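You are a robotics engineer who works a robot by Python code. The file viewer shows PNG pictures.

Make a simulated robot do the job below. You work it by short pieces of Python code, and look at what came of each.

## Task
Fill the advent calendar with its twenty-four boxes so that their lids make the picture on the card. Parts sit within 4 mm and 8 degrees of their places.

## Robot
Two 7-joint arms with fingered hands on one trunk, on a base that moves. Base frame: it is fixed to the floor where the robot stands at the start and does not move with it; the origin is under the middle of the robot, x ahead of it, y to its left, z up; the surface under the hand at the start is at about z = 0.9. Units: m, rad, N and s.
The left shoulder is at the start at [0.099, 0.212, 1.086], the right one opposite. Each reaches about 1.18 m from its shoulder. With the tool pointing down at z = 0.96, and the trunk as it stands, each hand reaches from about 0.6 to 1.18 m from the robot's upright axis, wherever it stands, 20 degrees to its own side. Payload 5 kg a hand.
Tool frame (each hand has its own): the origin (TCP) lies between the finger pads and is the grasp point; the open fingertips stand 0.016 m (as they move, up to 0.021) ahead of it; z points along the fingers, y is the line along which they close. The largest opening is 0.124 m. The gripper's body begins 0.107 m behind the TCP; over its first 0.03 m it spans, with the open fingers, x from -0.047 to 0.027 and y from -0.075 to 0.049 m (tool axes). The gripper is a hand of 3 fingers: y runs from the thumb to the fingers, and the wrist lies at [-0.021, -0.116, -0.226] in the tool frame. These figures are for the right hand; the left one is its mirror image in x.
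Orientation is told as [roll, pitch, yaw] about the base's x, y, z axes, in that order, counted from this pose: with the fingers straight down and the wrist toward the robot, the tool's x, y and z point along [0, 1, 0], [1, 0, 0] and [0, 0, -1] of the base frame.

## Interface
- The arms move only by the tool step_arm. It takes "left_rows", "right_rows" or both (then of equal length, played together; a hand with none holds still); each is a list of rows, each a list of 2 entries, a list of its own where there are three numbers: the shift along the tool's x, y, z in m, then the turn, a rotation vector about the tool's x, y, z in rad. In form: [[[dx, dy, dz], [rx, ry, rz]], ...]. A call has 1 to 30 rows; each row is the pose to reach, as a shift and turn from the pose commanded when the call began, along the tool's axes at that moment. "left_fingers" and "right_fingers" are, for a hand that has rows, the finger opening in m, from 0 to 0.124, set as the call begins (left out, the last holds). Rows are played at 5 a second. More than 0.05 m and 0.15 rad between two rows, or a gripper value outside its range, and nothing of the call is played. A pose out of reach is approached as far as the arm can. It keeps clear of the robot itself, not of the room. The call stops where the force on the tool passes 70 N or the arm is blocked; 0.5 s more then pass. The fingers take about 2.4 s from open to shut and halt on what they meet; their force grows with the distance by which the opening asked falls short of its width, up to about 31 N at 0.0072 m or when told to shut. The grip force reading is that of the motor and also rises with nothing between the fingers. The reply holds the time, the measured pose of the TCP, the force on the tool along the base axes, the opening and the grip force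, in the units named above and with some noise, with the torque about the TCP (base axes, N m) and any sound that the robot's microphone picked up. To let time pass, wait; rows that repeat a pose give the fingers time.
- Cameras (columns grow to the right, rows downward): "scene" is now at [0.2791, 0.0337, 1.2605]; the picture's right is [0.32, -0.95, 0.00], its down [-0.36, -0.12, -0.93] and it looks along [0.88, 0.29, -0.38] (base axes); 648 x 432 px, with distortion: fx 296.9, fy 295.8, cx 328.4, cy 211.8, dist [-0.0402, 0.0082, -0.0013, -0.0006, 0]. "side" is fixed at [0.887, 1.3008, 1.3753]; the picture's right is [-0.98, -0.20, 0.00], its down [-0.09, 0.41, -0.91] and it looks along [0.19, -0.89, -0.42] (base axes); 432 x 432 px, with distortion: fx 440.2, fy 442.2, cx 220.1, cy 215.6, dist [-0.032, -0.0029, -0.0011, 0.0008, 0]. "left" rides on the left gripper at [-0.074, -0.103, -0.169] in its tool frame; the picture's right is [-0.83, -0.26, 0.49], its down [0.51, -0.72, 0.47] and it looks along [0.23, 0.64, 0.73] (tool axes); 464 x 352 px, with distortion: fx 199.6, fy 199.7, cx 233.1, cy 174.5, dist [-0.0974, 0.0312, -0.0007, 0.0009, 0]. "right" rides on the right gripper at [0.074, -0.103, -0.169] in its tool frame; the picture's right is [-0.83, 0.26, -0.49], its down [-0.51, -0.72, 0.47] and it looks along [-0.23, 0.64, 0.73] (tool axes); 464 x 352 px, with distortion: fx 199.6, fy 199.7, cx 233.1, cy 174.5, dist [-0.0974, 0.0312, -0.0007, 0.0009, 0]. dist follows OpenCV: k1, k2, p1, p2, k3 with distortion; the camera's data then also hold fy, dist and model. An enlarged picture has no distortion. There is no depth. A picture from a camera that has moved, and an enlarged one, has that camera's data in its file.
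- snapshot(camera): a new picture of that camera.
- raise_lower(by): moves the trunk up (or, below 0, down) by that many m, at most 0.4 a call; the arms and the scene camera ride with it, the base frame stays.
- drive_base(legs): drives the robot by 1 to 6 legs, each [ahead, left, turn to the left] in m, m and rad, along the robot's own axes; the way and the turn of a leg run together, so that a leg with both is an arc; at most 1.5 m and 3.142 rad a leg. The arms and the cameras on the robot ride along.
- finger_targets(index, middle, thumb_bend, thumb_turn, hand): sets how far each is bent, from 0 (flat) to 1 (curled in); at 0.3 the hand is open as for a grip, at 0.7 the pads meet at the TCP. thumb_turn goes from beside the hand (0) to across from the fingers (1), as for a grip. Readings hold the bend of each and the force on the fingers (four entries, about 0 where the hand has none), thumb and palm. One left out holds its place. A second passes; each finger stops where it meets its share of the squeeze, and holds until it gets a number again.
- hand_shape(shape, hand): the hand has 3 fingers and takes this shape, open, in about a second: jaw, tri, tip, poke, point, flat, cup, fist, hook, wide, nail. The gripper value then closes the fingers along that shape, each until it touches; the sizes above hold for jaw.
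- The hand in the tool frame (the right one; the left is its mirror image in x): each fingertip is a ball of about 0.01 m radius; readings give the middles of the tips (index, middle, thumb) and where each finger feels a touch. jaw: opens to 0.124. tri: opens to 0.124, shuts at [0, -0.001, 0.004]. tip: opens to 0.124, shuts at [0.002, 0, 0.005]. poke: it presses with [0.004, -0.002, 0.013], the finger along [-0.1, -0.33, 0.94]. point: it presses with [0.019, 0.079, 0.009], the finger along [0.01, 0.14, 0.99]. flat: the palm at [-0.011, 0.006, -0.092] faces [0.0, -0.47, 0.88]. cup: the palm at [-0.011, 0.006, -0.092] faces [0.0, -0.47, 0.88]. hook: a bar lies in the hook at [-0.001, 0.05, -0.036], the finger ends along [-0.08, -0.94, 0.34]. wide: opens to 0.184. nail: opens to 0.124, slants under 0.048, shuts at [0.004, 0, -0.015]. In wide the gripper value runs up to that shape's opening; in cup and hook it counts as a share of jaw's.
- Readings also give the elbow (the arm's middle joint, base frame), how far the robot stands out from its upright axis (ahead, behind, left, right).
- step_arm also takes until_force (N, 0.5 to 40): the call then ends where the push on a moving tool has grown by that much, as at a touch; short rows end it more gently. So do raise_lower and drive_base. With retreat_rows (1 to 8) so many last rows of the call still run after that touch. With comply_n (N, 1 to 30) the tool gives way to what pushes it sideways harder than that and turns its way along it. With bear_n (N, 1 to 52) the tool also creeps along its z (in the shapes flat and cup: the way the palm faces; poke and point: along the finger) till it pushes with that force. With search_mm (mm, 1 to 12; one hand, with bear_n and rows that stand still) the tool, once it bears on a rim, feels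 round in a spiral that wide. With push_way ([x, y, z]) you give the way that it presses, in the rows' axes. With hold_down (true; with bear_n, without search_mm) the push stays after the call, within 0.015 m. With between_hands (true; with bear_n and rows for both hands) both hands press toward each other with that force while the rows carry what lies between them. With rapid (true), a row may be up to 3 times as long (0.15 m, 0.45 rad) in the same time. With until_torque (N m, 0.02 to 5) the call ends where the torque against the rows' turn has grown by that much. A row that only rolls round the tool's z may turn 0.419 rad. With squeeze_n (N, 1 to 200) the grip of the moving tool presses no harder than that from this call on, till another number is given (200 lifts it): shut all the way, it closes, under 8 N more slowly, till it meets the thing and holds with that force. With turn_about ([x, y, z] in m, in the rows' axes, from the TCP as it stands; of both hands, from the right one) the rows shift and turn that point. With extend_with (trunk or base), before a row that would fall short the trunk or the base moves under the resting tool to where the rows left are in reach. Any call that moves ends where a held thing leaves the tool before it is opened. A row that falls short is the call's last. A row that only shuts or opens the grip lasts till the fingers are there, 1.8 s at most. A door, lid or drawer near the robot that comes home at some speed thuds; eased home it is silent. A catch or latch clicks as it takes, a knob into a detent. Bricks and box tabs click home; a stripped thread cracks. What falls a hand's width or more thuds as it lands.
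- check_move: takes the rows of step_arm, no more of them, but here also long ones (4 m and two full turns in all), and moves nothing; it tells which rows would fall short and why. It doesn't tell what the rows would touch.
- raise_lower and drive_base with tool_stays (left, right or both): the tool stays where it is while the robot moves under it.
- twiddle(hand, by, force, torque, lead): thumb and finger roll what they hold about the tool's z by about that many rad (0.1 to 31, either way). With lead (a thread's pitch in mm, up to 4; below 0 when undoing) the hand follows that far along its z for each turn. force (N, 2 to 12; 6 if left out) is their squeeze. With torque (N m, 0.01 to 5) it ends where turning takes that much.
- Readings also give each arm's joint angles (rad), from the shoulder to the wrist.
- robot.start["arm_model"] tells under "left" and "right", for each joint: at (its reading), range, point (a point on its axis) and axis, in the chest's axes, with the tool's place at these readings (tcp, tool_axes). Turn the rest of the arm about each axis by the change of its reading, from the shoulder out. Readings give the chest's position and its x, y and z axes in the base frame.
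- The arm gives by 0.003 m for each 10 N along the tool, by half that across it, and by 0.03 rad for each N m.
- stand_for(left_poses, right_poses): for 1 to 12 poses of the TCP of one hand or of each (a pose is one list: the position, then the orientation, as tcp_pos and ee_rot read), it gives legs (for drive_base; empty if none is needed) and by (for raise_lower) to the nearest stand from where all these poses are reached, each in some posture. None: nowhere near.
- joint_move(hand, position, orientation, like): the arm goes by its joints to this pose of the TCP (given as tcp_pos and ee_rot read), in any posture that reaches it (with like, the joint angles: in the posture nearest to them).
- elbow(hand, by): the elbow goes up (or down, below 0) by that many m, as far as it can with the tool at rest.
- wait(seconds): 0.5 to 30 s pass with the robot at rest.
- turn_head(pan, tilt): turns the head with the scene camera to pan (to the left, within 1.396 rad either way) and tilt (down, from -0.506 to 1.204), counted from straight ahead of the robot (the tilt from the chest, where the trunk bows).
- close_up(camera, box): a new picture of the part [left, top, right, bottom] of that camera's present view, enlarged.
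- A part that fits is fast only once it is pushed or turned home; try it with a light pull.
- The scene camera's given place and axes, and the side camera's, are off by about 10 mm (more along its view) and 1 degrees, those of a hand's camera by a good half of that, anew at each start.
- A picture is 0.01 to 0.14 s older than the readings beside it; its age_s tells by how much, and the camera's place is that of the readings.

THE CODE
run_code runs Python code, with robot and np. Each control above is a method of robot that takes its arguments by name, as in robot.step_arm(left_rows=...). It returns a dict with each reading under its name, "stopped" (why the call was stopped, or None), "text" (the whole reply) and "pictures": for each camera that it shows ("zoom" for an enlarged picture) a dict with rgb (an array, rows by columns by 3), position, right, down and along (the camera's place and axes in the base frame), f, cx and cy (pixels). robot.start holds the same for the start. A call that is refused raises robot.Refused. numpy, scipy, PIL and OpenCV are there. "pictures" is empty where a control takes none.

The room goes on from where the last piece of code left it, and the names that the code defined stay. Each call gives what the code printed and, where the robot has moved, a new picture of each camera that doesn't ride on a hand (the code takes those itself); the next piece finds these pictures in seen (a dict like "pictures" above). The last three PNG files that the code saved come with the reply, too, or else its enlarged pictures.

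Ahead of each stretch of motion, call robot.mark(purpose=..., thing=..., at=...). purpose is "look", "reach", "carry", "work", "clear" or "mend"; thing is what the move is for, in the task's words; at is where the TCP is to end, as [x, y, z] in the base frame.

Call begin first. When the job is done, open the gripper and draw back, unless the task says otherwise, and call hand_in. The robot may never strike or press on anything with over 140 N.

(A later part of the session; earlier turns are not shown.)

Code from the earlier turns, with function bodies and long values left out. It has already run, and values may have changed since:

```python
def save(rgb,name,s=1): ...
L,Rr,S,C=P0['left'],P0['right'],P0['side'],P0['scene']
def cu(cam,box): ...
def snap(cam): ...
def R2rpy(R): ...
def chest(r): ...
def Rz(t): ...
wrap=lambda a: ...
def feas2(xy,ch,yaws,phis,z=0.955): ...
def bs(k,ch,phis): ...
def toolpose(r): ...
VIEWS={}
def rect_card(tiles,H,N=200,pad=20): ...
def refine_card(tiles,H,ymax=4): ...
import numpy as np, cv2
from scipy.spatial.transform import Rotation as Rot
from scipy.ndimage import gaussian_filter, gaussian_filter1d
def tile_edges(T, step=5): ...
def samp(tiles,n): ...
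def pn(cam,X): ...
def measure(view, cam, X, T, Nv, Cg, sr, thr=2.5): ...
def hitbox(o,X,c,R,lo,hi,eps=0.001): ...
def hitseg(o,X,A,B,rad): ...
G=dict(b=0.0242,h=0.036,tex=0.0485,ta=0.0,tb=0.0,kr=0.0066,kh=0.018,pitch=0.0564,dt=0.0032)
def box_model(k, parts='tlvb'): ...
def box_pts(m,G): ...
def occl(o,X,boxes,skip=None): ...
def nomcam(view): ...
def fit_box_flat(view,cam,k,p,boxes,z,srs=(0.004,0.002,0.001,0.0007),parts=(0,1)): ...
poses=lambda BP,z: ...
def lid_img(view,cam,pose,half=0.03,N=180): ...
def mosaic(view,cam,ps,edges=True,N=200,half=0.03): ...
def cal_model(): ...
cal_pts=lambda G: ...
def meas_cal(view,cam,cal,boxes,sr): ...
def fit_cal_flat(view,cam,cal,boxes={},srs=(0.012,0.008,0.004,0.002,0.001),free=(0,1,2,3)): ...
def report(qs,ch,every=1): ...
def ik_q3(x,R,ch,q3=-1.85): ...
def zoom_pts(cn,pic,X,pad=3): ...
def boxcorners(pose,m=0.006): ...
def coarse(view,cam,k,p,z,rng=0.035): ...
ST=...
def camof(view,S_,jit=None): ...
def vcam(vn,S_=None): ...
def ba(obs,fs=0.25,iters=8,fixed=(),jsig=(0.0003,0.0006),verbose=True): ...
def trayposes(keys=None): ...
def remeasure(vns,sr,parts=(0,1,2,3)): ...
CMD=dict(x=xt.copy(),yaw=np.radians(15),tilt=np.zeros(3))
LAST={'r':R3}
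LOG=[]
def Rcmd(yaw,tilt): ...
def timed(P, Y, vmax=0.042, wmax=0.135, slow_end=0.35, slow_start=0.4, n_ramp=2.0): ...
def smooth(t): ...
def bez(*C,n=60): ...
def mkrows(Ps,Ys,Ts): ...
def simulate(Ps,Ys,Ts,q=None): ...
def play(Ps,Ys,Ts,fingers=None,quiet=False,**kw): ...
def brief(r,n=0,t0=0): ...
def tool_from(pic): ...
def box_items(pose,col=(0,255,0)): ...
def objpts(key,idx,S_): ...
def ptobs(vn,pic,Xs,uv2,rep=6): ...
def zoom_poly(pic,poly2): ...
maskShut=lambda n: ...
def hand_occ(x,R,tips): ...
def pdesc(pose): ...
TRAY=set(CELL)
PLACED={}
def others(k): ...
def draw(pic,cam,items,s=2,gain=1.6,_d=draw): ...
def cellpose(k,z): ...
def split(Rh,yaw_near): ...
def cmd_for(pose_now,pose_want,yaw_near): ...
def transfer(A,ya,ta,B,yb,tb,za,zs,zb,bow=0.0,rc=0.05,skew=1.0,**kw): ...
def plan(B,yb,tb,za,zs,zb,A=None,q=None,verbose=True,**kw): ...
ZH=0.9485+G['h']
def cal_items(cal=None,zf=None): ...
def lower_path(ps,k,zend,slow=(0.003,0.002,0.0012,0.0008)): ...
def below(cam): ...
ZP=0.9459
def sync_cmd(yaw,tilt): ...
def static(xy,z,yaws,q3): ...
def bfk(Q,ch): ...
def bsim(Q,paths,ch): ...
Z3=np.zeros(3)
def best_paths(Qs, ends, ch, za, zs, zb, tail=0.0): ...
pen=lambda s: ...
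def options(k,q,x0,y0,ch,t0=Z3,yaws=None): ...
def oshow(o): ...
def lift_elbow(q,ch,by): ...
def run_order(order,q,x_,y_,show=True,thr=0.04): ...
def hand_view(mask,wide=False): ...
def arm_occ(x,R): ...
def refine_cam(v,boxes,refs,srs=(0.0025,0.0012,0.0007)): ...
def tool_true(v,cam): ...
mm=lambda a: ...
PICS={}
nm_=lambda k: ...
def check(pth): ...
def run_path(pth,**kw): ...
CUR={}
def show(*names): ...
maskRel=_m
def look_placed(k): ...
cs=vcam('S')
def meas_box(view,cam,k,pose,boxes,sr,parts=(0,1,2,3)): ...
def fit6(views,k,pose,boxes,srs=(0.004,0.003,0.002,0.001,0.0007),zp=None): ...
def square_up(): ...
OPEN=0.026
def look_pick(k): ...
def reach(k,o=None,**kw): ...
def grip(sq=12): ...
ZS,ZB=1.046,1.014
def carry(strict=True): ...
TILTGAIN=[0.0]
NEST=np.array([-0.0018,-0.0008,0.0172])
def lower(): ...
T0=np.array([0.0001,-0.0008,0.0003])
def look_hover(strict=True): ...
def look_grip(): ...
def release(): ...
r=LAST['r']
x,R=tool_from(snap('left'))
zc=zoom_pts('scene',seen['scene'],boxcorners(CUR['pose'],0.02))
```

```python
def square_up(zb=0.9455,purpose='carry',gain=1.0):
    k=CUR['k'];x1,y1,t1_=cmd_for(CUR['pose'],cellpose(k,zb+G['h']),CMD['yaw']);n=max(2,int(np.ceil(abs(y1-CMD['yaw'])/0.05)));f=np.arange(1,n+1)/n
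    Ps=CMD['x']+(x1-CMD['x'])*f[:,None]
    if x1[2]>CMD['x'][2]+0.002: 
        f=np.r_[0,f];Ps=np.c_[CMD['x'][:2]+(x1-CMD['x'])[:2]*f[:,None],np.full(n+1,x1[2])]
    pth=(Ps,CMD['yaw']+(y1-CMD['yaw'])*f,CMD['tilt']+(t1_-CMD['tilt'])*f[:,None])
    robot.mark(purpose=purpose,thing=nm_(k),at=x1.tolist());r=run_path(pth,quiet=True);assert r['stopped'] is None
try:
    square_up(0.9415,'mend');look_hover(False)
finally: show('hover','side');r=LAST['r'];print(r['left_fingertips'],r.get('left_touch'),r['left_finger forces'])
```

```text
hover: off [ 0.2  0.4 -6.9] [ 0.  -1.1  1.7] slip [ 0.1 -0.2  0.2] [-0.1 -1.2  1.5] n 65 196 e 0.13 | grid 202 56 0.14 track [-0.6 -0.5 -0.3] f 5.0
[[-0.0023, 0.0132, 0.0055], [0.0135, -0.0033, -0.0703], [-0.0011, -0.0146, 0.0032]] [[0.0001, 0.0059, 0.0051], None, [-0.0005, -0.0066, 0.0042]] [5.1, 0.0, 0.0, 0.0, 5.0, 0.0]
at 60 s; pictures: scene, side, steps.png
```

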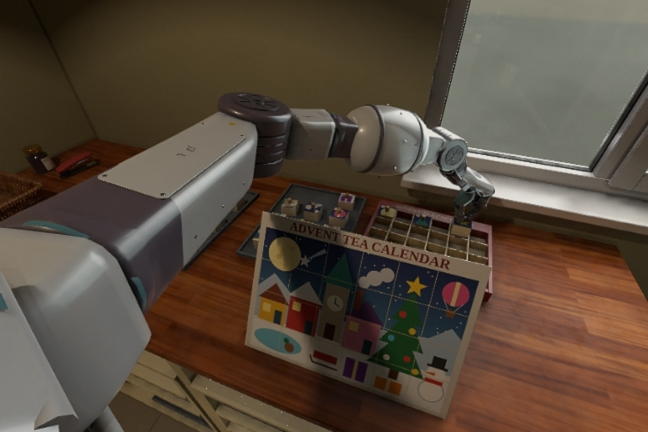

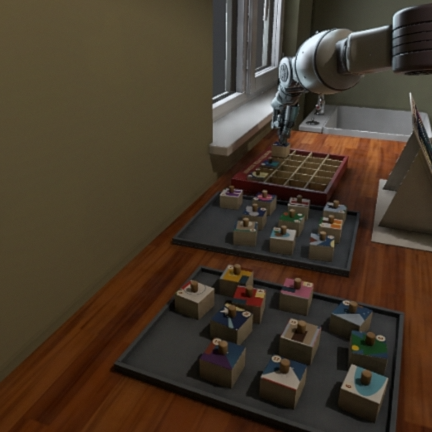

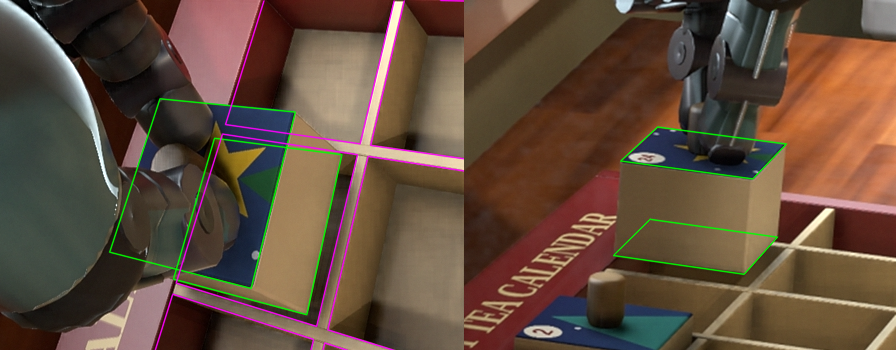

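```python
def lower_path(ps,k,zend,slow=(0.003,0.0015)):
    x1,y1,t1_=cmd_for(ps,cellpose(k,zend),CMD['yaw']);dz=CMD['x'][2]-x1[2];gap=ps[0][2]-G['h']-ST['cal'][2]
    a=[0.15*gap,0.45*gap,0.72*gap,0.92*gap] if gap>0.007 else [0.12*gap,0.35*gap,0.65*gap,0.95*gap]
    a+=[gap+0.001,gap+0.004];rest=dz-sum(slow)-a[-1];n=max(1,int(np.ceil(rest/0.005)));st=np.r_[a,a[-1]+np.cumsum([rest/n]*n+list(slow))];f=np.clip(np.arange(1,len(st)+1)/1.3,0,1)
    Ps=np.c_[CMD['x'][:2]+(x1[:2]-CMD['x'][:2])*f[:,None],CMD['x'][2]-st]
    return Ps,CMD['yaw']+(y1-CMD['yaw'])*f,CMD['tilt']+(t1_-CMD['tilt'])*f[:,None]
T0=np.array([-0.0004,-0.0008,0.0])
try: lower();release()
finally: show('hover','placed')
```

```text
lowered: short by -0.4 F [0.4, -0.4, -0.6] [] released: w 0.0268 t 64.5
  placed: off [ 0.7 -0.1] yaw -1.2 n 40 e 0.06 | dz 1.9 | grid 193 29 0.13 track [-0.2 -1.2  0.1] camfix [ 0.1 -0.5  0.8]
at 64 s; pictures: scene, side, steps.png
```

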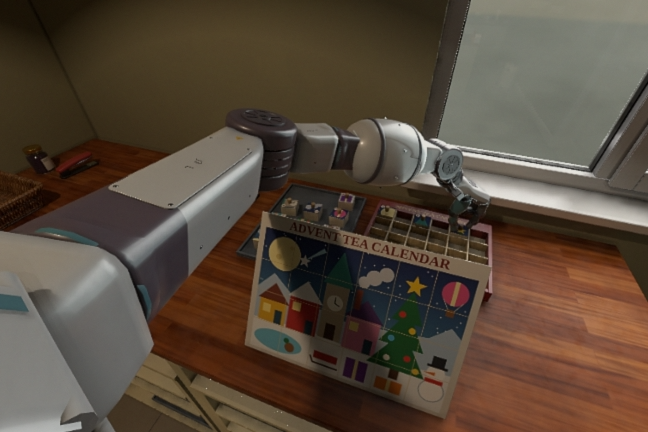

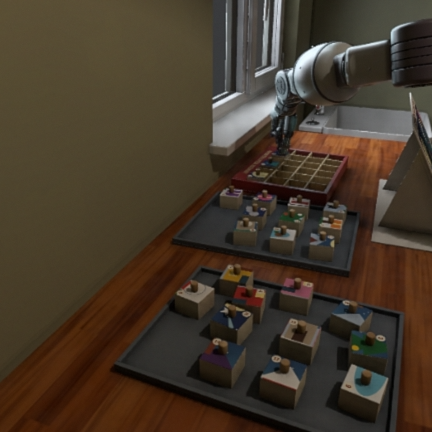

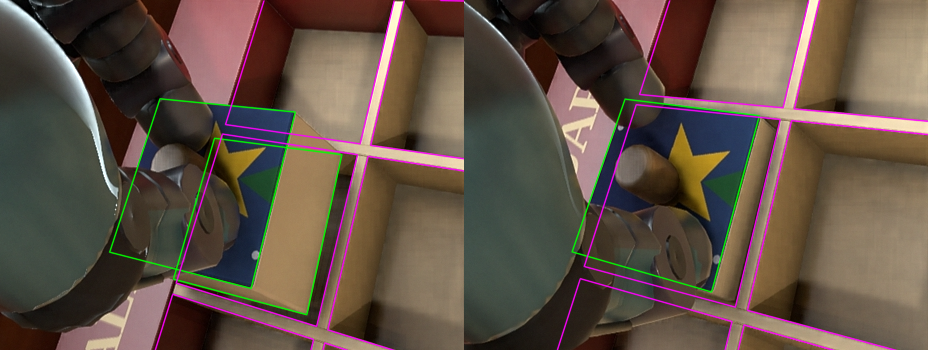

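```python
def options(k,q,x0,y0,ch,t0=Z3,yaws=None):
    p=ST[('t',k)];d=wrap(ST['cal'][3]-p[2]+np.radians(2));cand=[]
    yaws=np.radians(np.arange(-190,121,10.)) if yaws is None else yaws
    sp=static(p[:2],0.958,yaws,-1.9)
    for dd in (d,d-2*np.pi*np.sign(d)):
        if abs(dd)>3.6: continue
        sq=static(cellpose(k,0)[0][:2],0.962,yaws+dd,-1.9)
        cand+=[(min(a,b),y,y+dd) for a,b,y in zip(sp,sq,yaws) if min(a,b)>0.005 and -3.2<y+dd<2.0]
    cand=sorted(cand,reverse=True)[:14]
    g=[np.r_[p[:2],ST['zl'][0]]-Rcmd(y,Z3)@NEST for _,y,_ in cand]
    a=best_paths([q]*len(cand),[(x0,y0,t0,gi,c[1],Z3) for gi,c in zip(g,cand)],ch,0.987,1.014,0.987)
    h=[cellpose(k,ZH)[0]-Rcmd(c[2],Z3)@NEST for c in cand]
    b=best_paths([o['q'] for o in a],[(gi,c[1],Z3,hi,c[2],Z3) for gi,hi,c in zip(g,h,cand)],ch,1.002,ZS,ZB,tail=0.038)
    res=[dict(k=k,cost=i['cost']+j['cost']+0.3*(len(i['path'][0])>30)*3+0.3*(len(j['path'][0])>30)*3,yp=c[1],yq=c[2],a=i,b=j,x=hi-[0,0,0.038]) for i,j,c,hi in zip(a,b,cand,h)]
    return sorted(res,key=lambda o:o['cost'])
def bottom_err():
    ps=CUR['pose'];want=cellpose(CUR['k'],0);b=G['b'];X=np.array([[x,y,-G['h']] for x in(-b,b) for y in(-b,b)])@ps[1].T+ps[0]
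    return (G['pitch']-G['dt'])/2-abs(((X-want[0])@want[1])[:,:2]).max()
def finish():
    e,dr=CUR['err']
    if abs(e[:2]).max()>0.003 or abs(dr).max()>4:
        print('  square up');square_up(0.9465);look_hover()
    lower();release()
def cycle(k,o=None):
    for n in ('pick','grip','hover','side','placed'): PICS[n]=np.zeros((350,464,3),np.uint8)
    try:
        reach(k,o);grip();carry(False);finish()
    finally: show('grip','hover','placed')
cycle(12)
```

```text
box 12 (0, 5) pick  -60 place  -58 rows 15 16 [ 62  69 119 170] [ 60  64 113 163] q3 -1.68 -1.75 cost 6.2
  at knob: track [1.  0.1 0.1] camfix [ 0.6 -0.1  1.3] lid in tool [-2.7 -1.1 17.3] vs map [ 0.1 -0. ] n 98 369 e 0.07 Fz 1.1 q3 -1.69 [-0.0017, 0.0222, 0.006] [0.001, -0.0244, 0.003]
  gripped: f 11.6 11.5 w 0.005 lid in tool [-2.6 -2.2 17.1] turned -1.9 n 112 e 0.07 Fz 0.8 tips x -0.0028 -0.0002 t 69.8
Traceback (most recent call last):
  File "code57", line 30, in <module>
    cycle(12)
    ~~~~~^^^^
  File "code57", line 28, in cycle
    reach(k,o);grip();carry(False);finish()
               ~~~~^^
  File "code51", line 16, in grip
    look_grip()
    ~~~~~~~~~^^
  File "code53", line 35, in look_grip
    assert n>28 and e<0.25 and min(f[0],f[4])>4 and r['left_grip_width']>0.005 and CUR['inhand'][0][2]<0.0195
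           ^^^^^^^^^^^^^^^^^^^^^^^^^^^^^^^^^^^^^^^^^^^^^^^^^^^^^^^^^^^^^^^^^^^^^^^^^^^^^^^^^^^^^^^^^^^^^^^^^^
AssertionError
at 70 s; pictures: scene, side, steps.png
```

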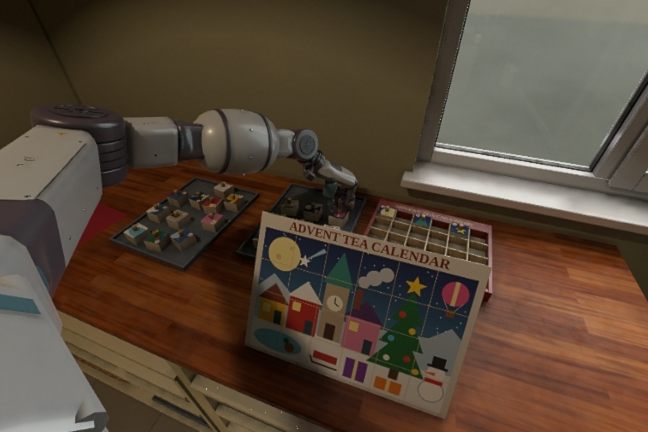

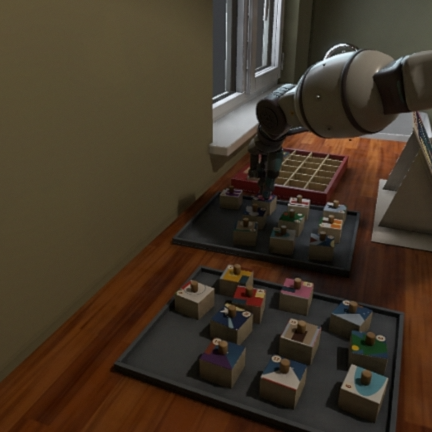

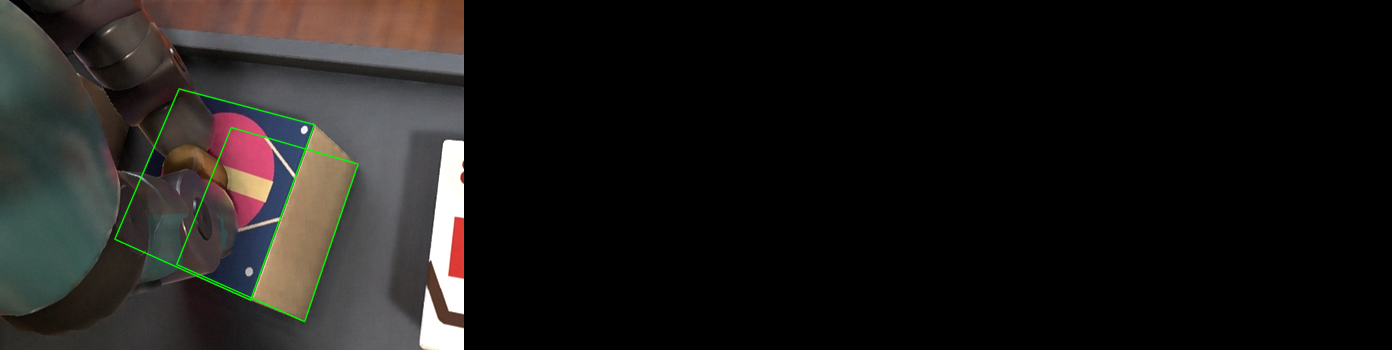

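```python
r=LAST['r'];print(r['left_fingertips'],r.get('left_touch'))
def look_grip():
    k=CUR['k'];r=LAST['r'];v=hand_view(maskShut);cam=camof(v,ST);x,R=tool_from(v['tiles'][0]);c0=x+R@np.r_[CUR['rel'][0],-0.0015,CUR['rel'][2]-0.0002];best=None;y0=np.arctan2(CUR['pose'][1][1,0],CUR['pose'][1][0,0])
    for dy in (-2,-8,5):
        o=fit_box_flat(v,cam,k,np.r_[c0[:2],y0+np.radians(dy)],others(k),c0[2],srs=(0.003,0.002,0.001,0.0007),parts=(0,1,2,3))
        if o[0] is not None and (best is None or o[1]>best[1]): best=o
    p,n,e=best;ps=(np.r_[p[:2],c0[2]],Rz(p[2]));dy=np.degrees(wrap(p[2]-y0));CUR.update(inhand=(R.T@(ps[0]-x),R.T@ps[1]))
    PICS['grip']=draw(v['tiles'][0],cam,box_items(ps)[:2],s=1,gain=2)
    f=r['left_finger forces'];print('  gripped: f',f[0],f[4],'w',r['left_grip_width'],'lid in tool',mm(CUR['inhand'][0]),'turned %.1f'%dy,'n',n,'e %.2f'%e,'Fz',r['left_ft_force'][2],'t',r['clock'])
    assert n>28 and e<0.25 and min(f[0],f[4])>4 and r['left_grip_width']>0.002 and CUR['inhand'][0][2]<0.0195 and abs(CUR['inhand'][0][0]+0.0015)<0.0035
try: carry(False);print('  margin',mm(bottom_err()));finish()
finally: show('grip','hover','placed')
```

```text
[[-0.0028, 0.0106, 0.0052], [0.0124, -0.004, -0.0678], [-0.0002, -0.0177, 0.0037]] [[-0.0033, 0.0044, 0.006], None, [-0.0007, -0.0094, 0.0036]]
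  carry: yaw -58 rows 16 (0, 1, 0) [ 60.  63. 112. 163.] q3 -1.75 (sim -1.75)
  hover: off [-0.2 -1.4 -0.4] [ 1.1  0.7 -1.9] slip [ 0.2 -0.  -0.9] [ 1.2  0.8 -1.6] n 96 259 e 0.06 | grid 142 116 0.11 track [-0.5 -1.4  0.5] f 11.3
  margin 0.3
  lowered: short by -0.7 F [-1.2, -0.3, 0.8] [] released: w 0.0286 t 77.7
  placed: off [-0.   0.1] yaw 3.1 n 64 e 0.11 | dz 0.2 | grid 115 67 0.12 track [ 0.1 -1.1 -0. ] camfix [-0.4 -1.7  2.2]
at 78 s; pictures: scene, side, steps.png
```

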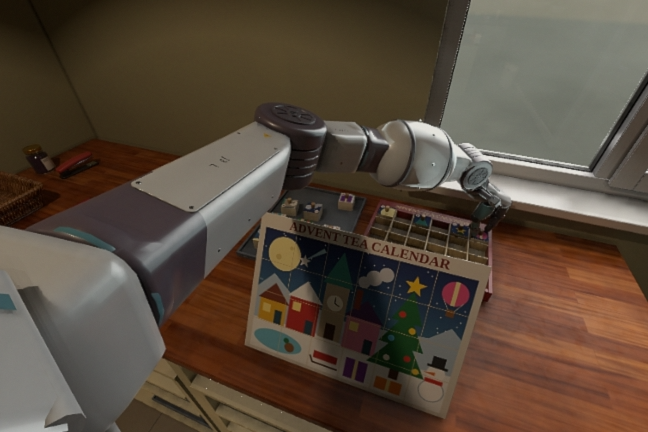

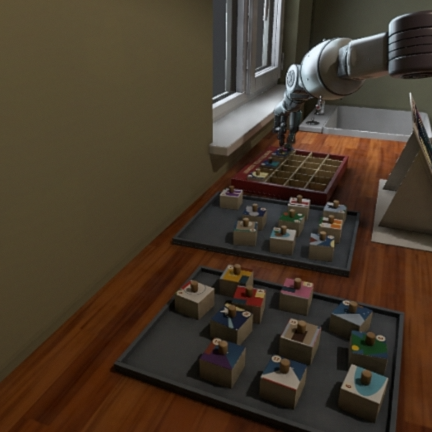

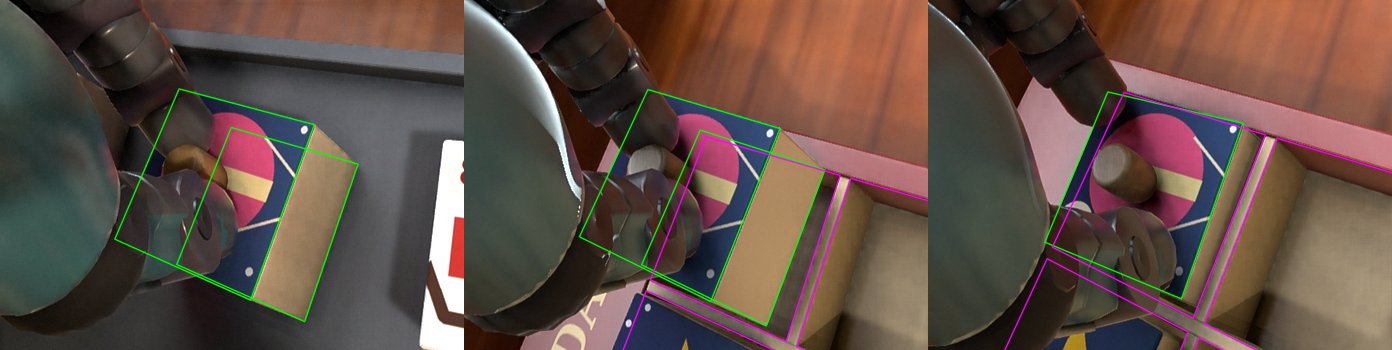

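```python
T0=np.array([-0.0002,-0.0011,0.0]);NEST=np.array([-0.0014,-0.0012,0.0170]);YSLIP=np.radians(-1.2)
def carry(strict=True):
    k=CUR['k'];r=LAST['r']
    Rc_=Rcmd(CMD['yaw'],CMD['tilt']);ps=(CMD['x']+Rc_@CUR['inhand'][0],Rz(YSLIP)@Rc_@CUR['inhand'][1])
    B,yb,tb=cmd_for(ps,cellpose(k,ZH),CUR['o']['yq']);tb=tb*0;B=cellpose(k,ZH)[0]-Rcmd(yb,tb)@CUR['inhand'][0]-T0+[0,0,0.0004]
    o=best_paths([np.array(r['left_joint angles'])],[(CMD['x'],CMD['yaw'],CMD['tilt'],B,yb,tb)],chest(r),1.002,ZS,ZB,tail=0.038)[0]
    print('  carry: yaw %.0f'%np.degrees(yb),'rows',len(o['path'][0]),o['var'],(o['O']*1e3).round(),end=' ');assert o['O'][0]>0.03 and o['O'].min()>0.022,'tight'
    robot.mark(purpose='carry',thing=nm_(k),at=B.tolist());TRAY.discard(k)
    r=run_path(o['path'],quiet=True);assert r['stopped'] is None
    print('q3 %.2f (sim %.2f)'%(r['left_joint angles'][2],o['q'][2]));look_hover(strict)
_grip=grip
def grip(): _grip(10)
cycle(10)
```

```text
box 10 (3, 3) pick  -80 place  -86 rows 16 15 [ 74  57  72 149] [ 47  57  75 150] q3 -1.45 -1.67 cost 6.8
  at knob: track [ 1.3 -1.2 -0.1] camfix [ 1.2 -0.8 -0.9] lid in tool [-2.6 -2.6 17. ] vs map [-0.2 -0. ] n 106 191 e 0.06 Fz 1.3 q3 -1.45 [-0.0012, 0.0231, 0.0051] [-0.0002, -0.0238, 0.0026]
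  gripped: f 8.1 8.2 w 0.0101 lid in tool [-1.8 -0.9 16.8] turned -2.9 n 79 e 0.24 Fz 0.8 t 83.8
  carry: yaw -84 rows 15 (-0.04, 1, 0) [ 46.  58.  76. 150.] q3 -1.68 (sim -1.69)
  hover: off [ 0.3 -1.   0.6] [0.6 0.5 4.8] slip [-0.8 -0.6  0. ] [0.7 0.4 3.4] n 111 256 e 0.05 | grid 98 0 0.09 track [ 0.9 -1.5  0.1] f 8.4
  square up
  hover: off [-0.4  0.9 -2.3] [-0.1 -0.2 -0.1] slip [-0.  -0.1 -0.1] [ 0.1 -0.1 -0.1] n 116 281 e 0.06 | grid 101 0 0.09 track [ 0.4 -0.4  0. ] f 8.5
  lowered: short by 0.4 F [0.2, -0.1, -0.9] [] released: w 0.027 t 92.7
  placed: off [-0.  -0.2] yaw 0.7 n 64 e 0.07 | dz -0.4 | grid 48 0 0.10 track [-0.1 -1.   0.4] camfix [ 0.8 -0.1  0.9]
at 93 s; pictures: scene, side, steps.png
```

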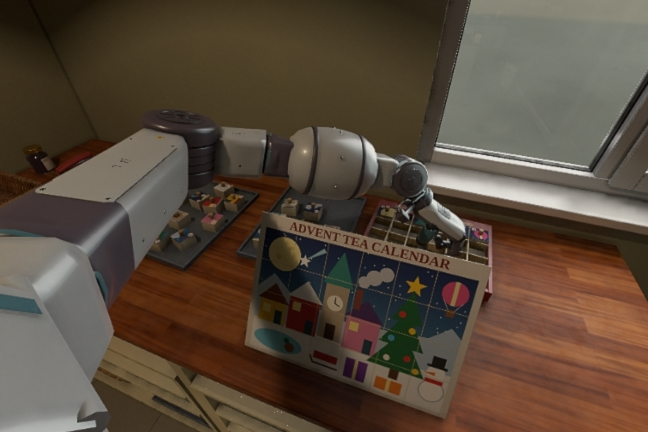

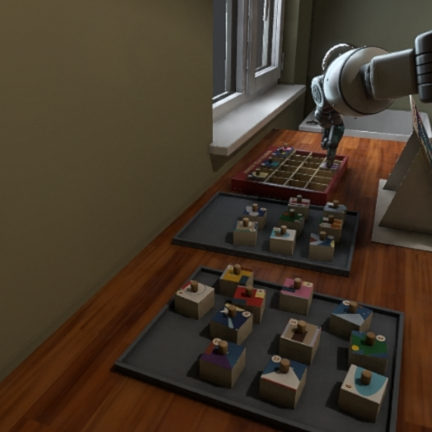

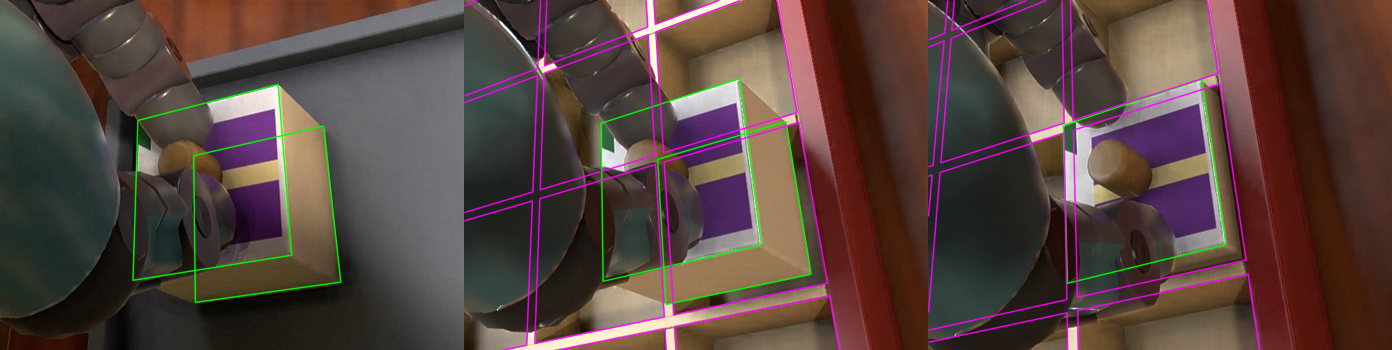

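```python
YSLIP=0.0
# frame edges: measure their offsets in the early views
def edge_off(vn,ax,d0,rng=0.004):
    v=VIEWS[vn];cam=vcam(vn);c=ST['cal'];ax=np.array([*ax,0.]);t=np.cross([0,0,1],ax);dd=d0+np.arange(-rng,rng,0.0001)
    X=(dd[:,None,None]*ax+np.linspace(-.09,.09,60)[None,:,None]*t)@Rz(c[3]).T+c[:3];pr=samp(v['tiles'],pn(cam,X))
    g=np.nanmedian(np.linalg.norm(gaussian_filter1d(pr,3,axis=0,order=1),axis=2),1);return round(float(dd[np.nanargmax(g)]),4) if np.isfinite(g).any() else None
import warnings;warnings.simplefilter('ignore')
ia,ib=2*G['pitch']-G['dt']/2,3*G['pitch']-G['dt']/2;print(ia,ib)
for vn in ('L2','L5'):
    print(vn,[edge_off(vn,ax,d) for ax,d in (((1,0),ia),((-1,0),ia),((0,1),ib),((0,-1),ib))],[edge_off(vn,ax,d) for ax,d in (((1,0),ia+.041),((-1,0),ia+.009),((0,1),ib+.009),((0,-1),ib+.009))])
q=np.array(LAST['r']['left_joint angles'])
print(run_order([16,6,20,5,1,7,13,17,14,9,21,4,11,15,3,18,19,8,23],q,CMD['x'],CMD['yaw'],thr=0.048)[0])
```

```text
0.11050229685289127 0.16665827175214032
L2 [0.1112, 0.1105, 0.1668, 0.1671] [0.1504, 0.1195, 0.1761, 0.1759]
L5 [0.1119, 0.1106, None, 0.1675] [0.1508, 0.1201, None, 0.1768]
      box 16 (3, 4) pick  -90 place  -93 rows 15 17 [ 55 236 195 147] [ 53 233 183 148] q3 -1.61 -1.64 cost 6.6
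      box  6 (3, 0) pick -110 place -101 rows 27 22 [ 57 239  70  66] [ 48 220  73  59] q3 -1.69 -1.53 cost 10.2
      box 20 (0, 3) pick -120 place   54 rows 12 28 [53 77 70 92] [61 64 73 64] q3 -1.46 -1.79 cost 8.1
      box  5 (1, 2) pick   10 place  -94 rows 17 19 [68 70 97 68] [ 63 123 130 127] q3 -1.94 -1.65 cost 7.2
      box  1 (1, 0) pick -140 place   32 rows 17 27 [ 70 127 132  87] [ 58 113 158  87] q3 -1.63 -1.66 cost 8.8
      box  7 (2, 0) pick  -40 place   48 rows 17 18 [ 57 114 128  93] [ 42 142 130  45] q3 -1.70 -1.66 cost 8.3
E0.05 box 13 (2, 2) pick  -50 place   44 rows 20 23 [ 53 177 132  69] [ 56 172 134  55] q3 -2.22 -1.83 cost 11.4
      box 17 (1, 1) pick  -40 place   54 rows 25 24 [ 63 173  95  58] [ 68 119  97  52] q3 -2.28 -1.78 cost 10.0
E0.05 box 14 (1, 3) pick  -20 place   73 rows 23 26 [ 94 120  83  54] [ 89 114  86  41] q3 -2.30 -1.94 cost 14.2
      box  9 (3, 5) pick  -30 place  -20 rows 23 27 [ 89 114  76  48] [ 41 102  78  79] q3 -2.00 -2.09 cost 11.8
      box 21 (0, 1) pick   70 place -100 rows 26 28 [ 46 198 148  59] [60 57 79 61] q3 -2.27 -1.76 cost 11.2
      box  4 (2, 1) pick   10 place -178 rows 20 30 [68 57 81 75] [89 76 84 58] q3 -2.19 -1.98 cost 10.0
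      box 11 (2, 3) pick -130 place   48 rows 19 29 [96 76 87 62] [ 65 177  92  56] q3 -2.08 -1.90 cost 9.6
      box 15 (2, 4) pick  -20 place -109 rows 15 18 [ 56 178 171  61] [ 63 160 135  88] q3 -2.14 -1.76 cost 6.6
      box  3 (1, 4) pick   60 place -127 rows 28 30 [ 55 160 137  71] [52 72 61 78] q3 -2.21 -1.75 cost 11.9
      box 18 (1, 5) pick -130 place  -22 rows 24 26 [60 72 64 71] [ 74 110 133  64] q3 -1.90 -1.84 cost 10.0
E0.05 box 19 (3, 1) pick  -30 place   54 rows 20 17 [ 89 111 163  53] [ 52 222 209  56] q3 -2.30 -2.07 cost 10.3
      box  8 (3, 2) pick  -30 place   54 rows 16 17 [ 52 184 212  52] [ 54 219 200  52] q3 -2.30 -2.06 cost 6.8
      box 23 (2, 5) pick   80 place   -9 rows 12 18 [ 29 234 202  41] [ 37 165 185  42] q3 -2.13 -2.07 cost 13.0
186.1095824274573
at 93 s; pictures: none, as the robot has not moved
```

```python
rows=[];pt=G['pitch']
for ax,ds,half in (((1,0),(0.1506,),0.17),((-1,0),(0.1105,0.1198),0.165),((0,1),(0.1668,0.1762),0.108),((0,-1),(0.1672,0.1763),0.108)):
    ax=np.array([*ax,0.]);t=np.cross([0,0,1],ax)
    for d in ds:
        for s in np.arange(-half,half,0.008): rows.append(((ax*d+t*s)/pt,np.zeros(3),t,ax,np.zeros(3)))
CM=[np.r_[a,np.array(b,float)] for a,b in zip(cal_model(),zip(*rows))]
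def hand_view(mask,wide=False):
    t=[cu('left',[195,175,285,265])]
    if wide: t+=[cu('left',b) for b in ([190,85,320,190],[270,175,395,270],[200,250,330,352],[320,250,450,352],[310,85,440,190],[85,255,210,352])]
    return dict(cam='left',tiles=t,mask=mask,r=LAST['r'])
def finish():
    e,dr=CUR['err']
    if abs(e[:2]).max()>0.003 or abs(dr).max()>4.5:
        print('  square up');square_up(0.9465);look_hover()
    lower();release()
SHEET=[]
def cycle(k,o=None):
    for n in ('pick','grip','hover','side','placed'): PICS[n]=np.zeros((350,464,3),np.uint8)
    try:
        reach(k,o);grip();carry(False);finish()
    finally:
        SHEET.append(np.concatenate([PICS[n][:350,:464] for n in ('grip','hover','placed')],1));save(np.concatenate(SHEET[-3:],0),'steps.png')
cycle(16);cycle(6)
```

```text
box 16 (3, 4) pick  -90 place  -93 rows 15 17 [ 55 236 194 146] [ 51 237 182 146] q3 -1.61 -1.62 cost 6.6
  at knob: track [-1.1 -0.1 -0.7] camfix [ 1.   0.3 -0.4] lid in tool [-0.3 -1.4 16.3] vs map [-0.   0.1] n 90 502 e 0.06 Fz 0.1 q3 -1.60 [-0.0026, 0.0231, 0.0045] [-0.0004, -0.0237, 0.0032]
  gripped: f 7.8 8.0 w 0.0123 lid in tool [-0.9  3.7 16.1] turned -2.8 n 81 e 0.15 Fz 0.4 t 98.6
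  carry: yaw -92 rows 17 (-0.04, 1, 0) [ 53. 235. 183. 148.] q3 -1.63 (sim -1.64)
  hover: off [-1.1 -0.8 -0.7] [ 2.8 -0.6  1.1] slip [ 0.4 -0.9 -0.7] [ 2.5 -0.9  1.1] n 104 246 e 0.08 | grid 226 226 0.13 track [-1.6 -1.1 -0.5] f 8.1
  lowered: short by 1.2 F [-0.3, 0.0, 2.4] [] released: w 0.0327 t 106.8
  placed: off [ 0.6 -1.1] yaw -1.3 n 53 e 0.08 | dz 6.7 | grid 184 131 0.17 track [-1.2 -1.3  2.4] camfix [-0.6 -0.1  2.1]
Traceback (most recent call last):
  File "code61", line 21, in cycle
    reach(k,o);grip();carry(False);finish()
                                   ~~~~~~^^
  File "code61", line 16, in finish
    lower();release()
            ~~~~~~~^^
  File "code53", line 39, in release
    look_placed(k)
    ~~~~~~~~~~~^^^
  File "code41", line 10, in look_placed
    assert n2>20 and e2<0.25 and abs(ps[0][2]-ZP)<0.0035
           ^^^^^^^^^^^^^^^^^^^^^^^^^^^^^^^^^^^^^^^^^^^^^
AssertionError
at 107 s; pictures: scene, side, steps.png
```

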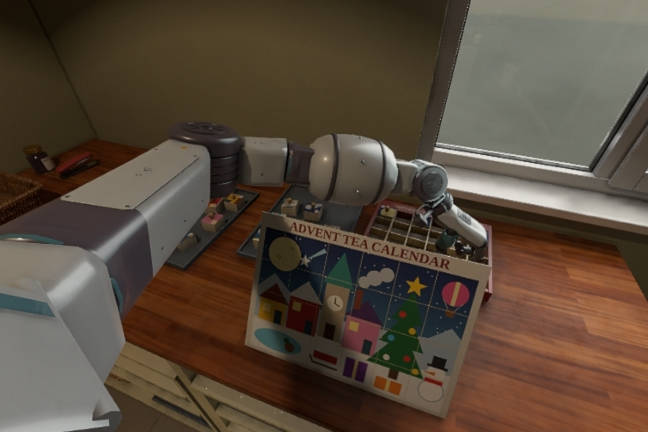

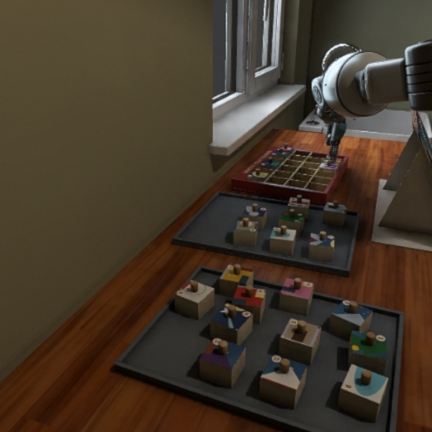

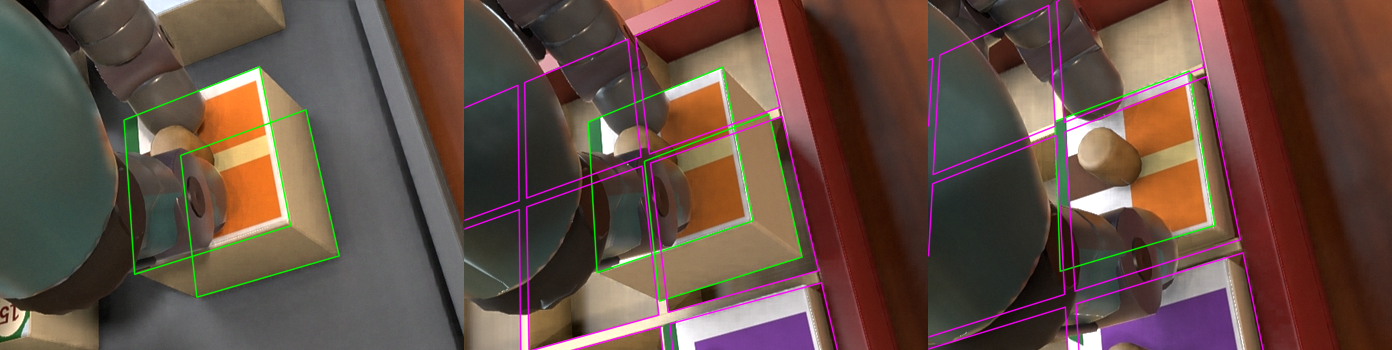

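```python
k=16;r=LAST['r'];print(r['left_fingertips'],r['left_finger forces'],r['left_ft_force'])
v=hand_view(maskRel,True);guess=cellpose(k,ZP);refs={j:p for j,p in PLACED.items() if j!=k};allb={**others(k),k:guess}
cam,ng,nb,e0=refine_cam(v,allb,refs);x,R=tool_true(v,cam);print(ng,nb,e0,mm(x-CMD['x']))
zs=zoom_pts('side',S,boxcorners(guess,0.03));vs=dict(cam='side',tiles=[zs]);_e=arm_occ(x,R);vs['extra']=lambda o,X:_e(o,X)|(X[:,2]<0.94);v['extra']=lambda o,X:X[:,2]<0.94
for dz in (0,0.003,0.006):
    ps,n,e,sd=fit6([(v,cam,1),(vs,cs,0.5)],k,(guess[0]+[0,0,dz],guess[1]),allb,srs=(0.003,0.002,0.001,0.0007));print(pdesc(ps),n,e)
print(pdesc(guess))
save(draw(zs,cs,box_items(guess)[:1]+box_items(guess)[2:]+box_items(PLACED[10])[:1],gain=1.5),'s4.png');save(draw(v['tiles'][0],cam,box_items(guess)[:1]+box_items(guess)[2:],gain=1.3),'l4.png')
```

```text
[[-0.0005, 0.0249, 0.0055], [0.0123, -0.005, -0.0588], [0.0001, -0.0266, 0.0026]] [0.0, 0.0, 0.0, 0.0, 1.2, 0.1] [0.5, -0.3, -0.3]
183 130 0.1686763567594107 [-1.2 -1.3  2.4]
c [ 0.819  -0.0614  0.9457] tilt -0.7 0.4 yaw -13.0 140 0.10974041052709665
c [ 0.819  -0.0614  0.9457] tilt -0.6 0.3 yaw -12.9 139 0.10966439075583508
c [ 0.8167 -0.0559  0.9535] tilt 1.1 -2.9 yaw -11.9 107 0.13273825913190512
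c [ 0.8182 -0.0602  0.9459] tilt 0.0 0.0 yaw -11.9
at 107 s; pictures: s4.png, l4.png
```

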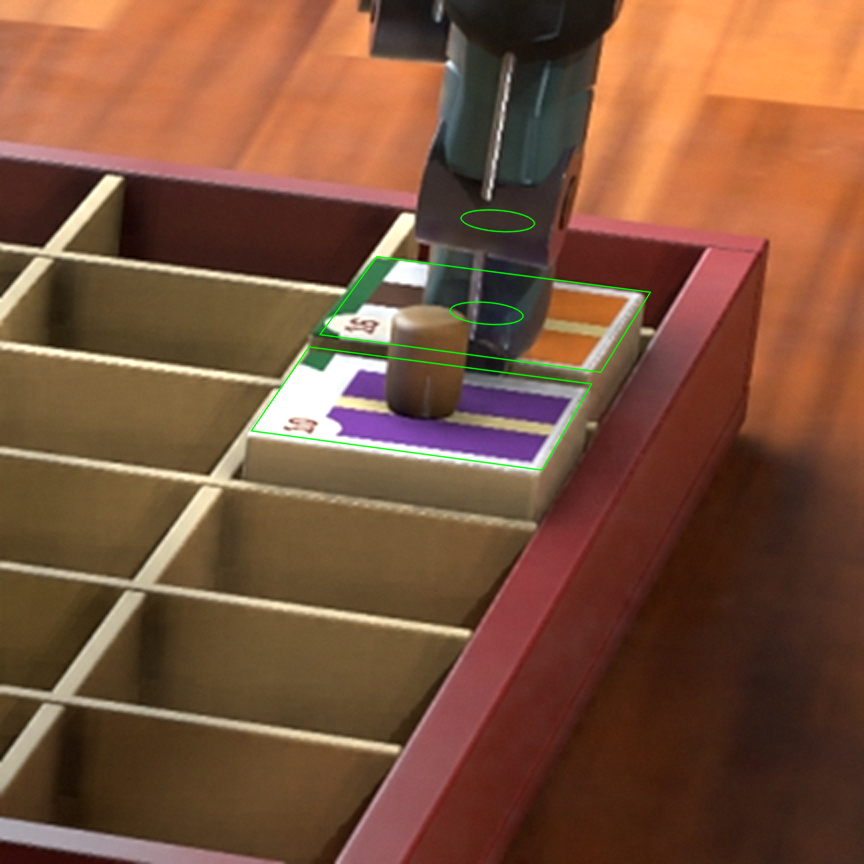

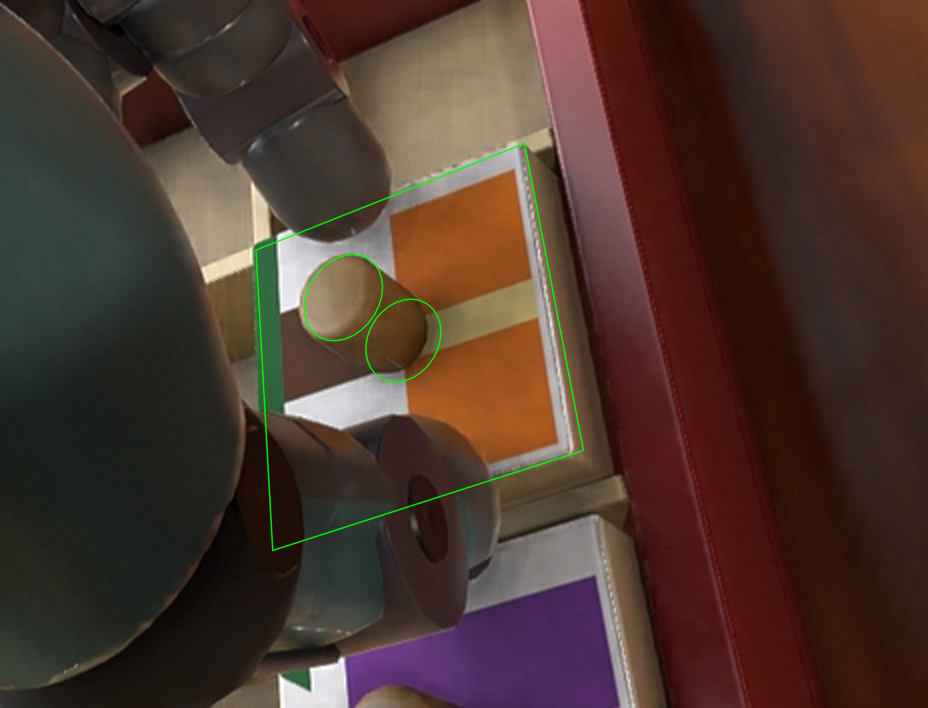

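```python
NEST=np.array([-0.0014,-0.0008,0.0173])
def look_placed(k):
    v=hand_view(maskRel,True);guess=cellpose(k,ZP);refs={j:p for j,p in PLACED.items() if j!=k};allb={**others(k),k:guess}
    cam,ng,nb,e0=refine_cam(v,allb,refs,srs=(0.003,0.0015,0.0007));v['extra']=lambda o,X:X[:,2]<0.94;x,R=tool_true(v,cam)
    p,n2,e2=max([fit_box_flat(v,cam,k,np.r_[guess[0][:2],ST['cal'][3]+a],allb,ZP,srs=(0.0025,0.0015,0.001,0.0007)) for a in (0,.04,-.04)],key=lambda o:o[1])
    PLACED[k]=(np.r_[p[:2],ZP],Rz(p[2]))
    zs=zoom_pts('side',S,boxcorners(guess,0.03));_e=arm_occ(x,R);vs=dict(cam='side',tiles=[zs],extra=lambda o,X:_e(o,X)|(X[:,2]<0.94))
    ps,n,e,sd=fit6([(v,cam,1),(vs,vcam('S'),0.5)],k,PLACED[k],allb,srs=(0.002,0.001,0.0007),zp=(ZP,0.2))
    PICS['placed']=draw(v['tiles'][0],cam,box_items(PLACED[k])[:1]+box_items(PLACED[k])[2:],s=1,gain=1.5)
    print('  placed: off',mm(PLACED[k][0]-guess[0])[:2],'yaw %.1f'%np.degrees(wrap(p[2]-ST['cal'][3])),'n',n2,n,'e %.2f'%e2,'| dz %.1f'%((ps[0][2]-ZP)*1e3),'| grid',ng,nb,'%.2f'%e0,'track',mm(x-CMD['x']))
    assert n2>15 and e2<0.25 and abs(ps[0][2]-ZP)<0.003
look_placed(16)
cycle(6);cycle(20)
```

```text
placed: off [ 0.8 -2.2] yaw -0.9 n 59 150 e 0.07 | dz -0.9 | grid 171 180 0.23 track [-0.8 -3.3  1.3]
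box  6 (3, 0) pick -110 place -101 rows 27 22 [ 56 240  68  66] [ 47 220  71  59] q3 -1.67 -1.52 cost 10.3
  at knob: track [0.1 0.6 0.2] camfix [1.7 0.3 0.5] lid in tool [-1.4 -0.2 17.5] vs map [-0.1 -0.1] n 84 208 e 0.05 Fz -0.3 q3 -1.50 [-0.0018, 0.0231, 0.0052] [0.0, -0.0243, 0.0039]
  gripped: f 7.7 7.8 w 0.0097 lid in tool [-1.3  0.5 17.3] turned -3.2 n 81 e 0.15 Fz -0.1 t 114.7
  carry: yaw -100 rows 22 (-0.04, 1, 0) [ 41. 222.  72.  60.] q3 -1.35 (sim -1.37)
  hover: off [-1.4 -0.2  2.4] [1.5 0.9 5.2] slip [-0.4 -0.3  0.2] [1.  0.7 5. ] n 99 221 e 0.08 | grid 215 80 0.13 track [-1.1 -1.1  1.9] f 8.3
  square up
  hover: off [ 1.6 -0.7 -3.9] [-0.1 -0.5 -0.1] slip [-0.  -0.1  0. ] [ 0.2 -0.1 -0.1] n 100 235 e 0.06 | grid 211 86 0.12 track [ 0.3 -1.5 -0. ] f 8.2
  lowered: short by -0.1 F [-0.3, 0.5, 0.6] [] released: w 0.0261 t 124.4
  placed: off [ 0.  -0.8] yaw -2.6 n 44 112 e 0.04 | dz 0.1 | grid 169 161 0.13 track [-0.4 -0.6  1.9]
box 20 (0, 3) pick -140 place   34 rows 12 28 [48 47 44 43] [30 41 48 37] q3 -1.34 -1.60 cost 14.0
Traceback (most recent call last):
  File "code63", line 14, in <module>
    cycle(6);cycle(20)
             ~~~~~^^^^
  File "code61", line 21, in cycle
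    reach(k,o);grip();carry(False);finish()
    ~~~~~^^^^^
  File "code50", line 12, in reach
    assert min(o['a']['O'][0],o['b']['O'][0])>0.034 and min(o['a']['O'].min(),o['b']['O'].min())>0.028,'tight'
           ^^^^^^^^^^^^^^^^^^^^^^^^^^^^^^^^^^^^^^^^^^^^^^^^^^^^^^^^^^^^^^^^^^^^^^^^^^^^^^^^^^^^^^^^^^^
AssertionError: tight
at 124 s; pictures: scene, side, steps.png
```

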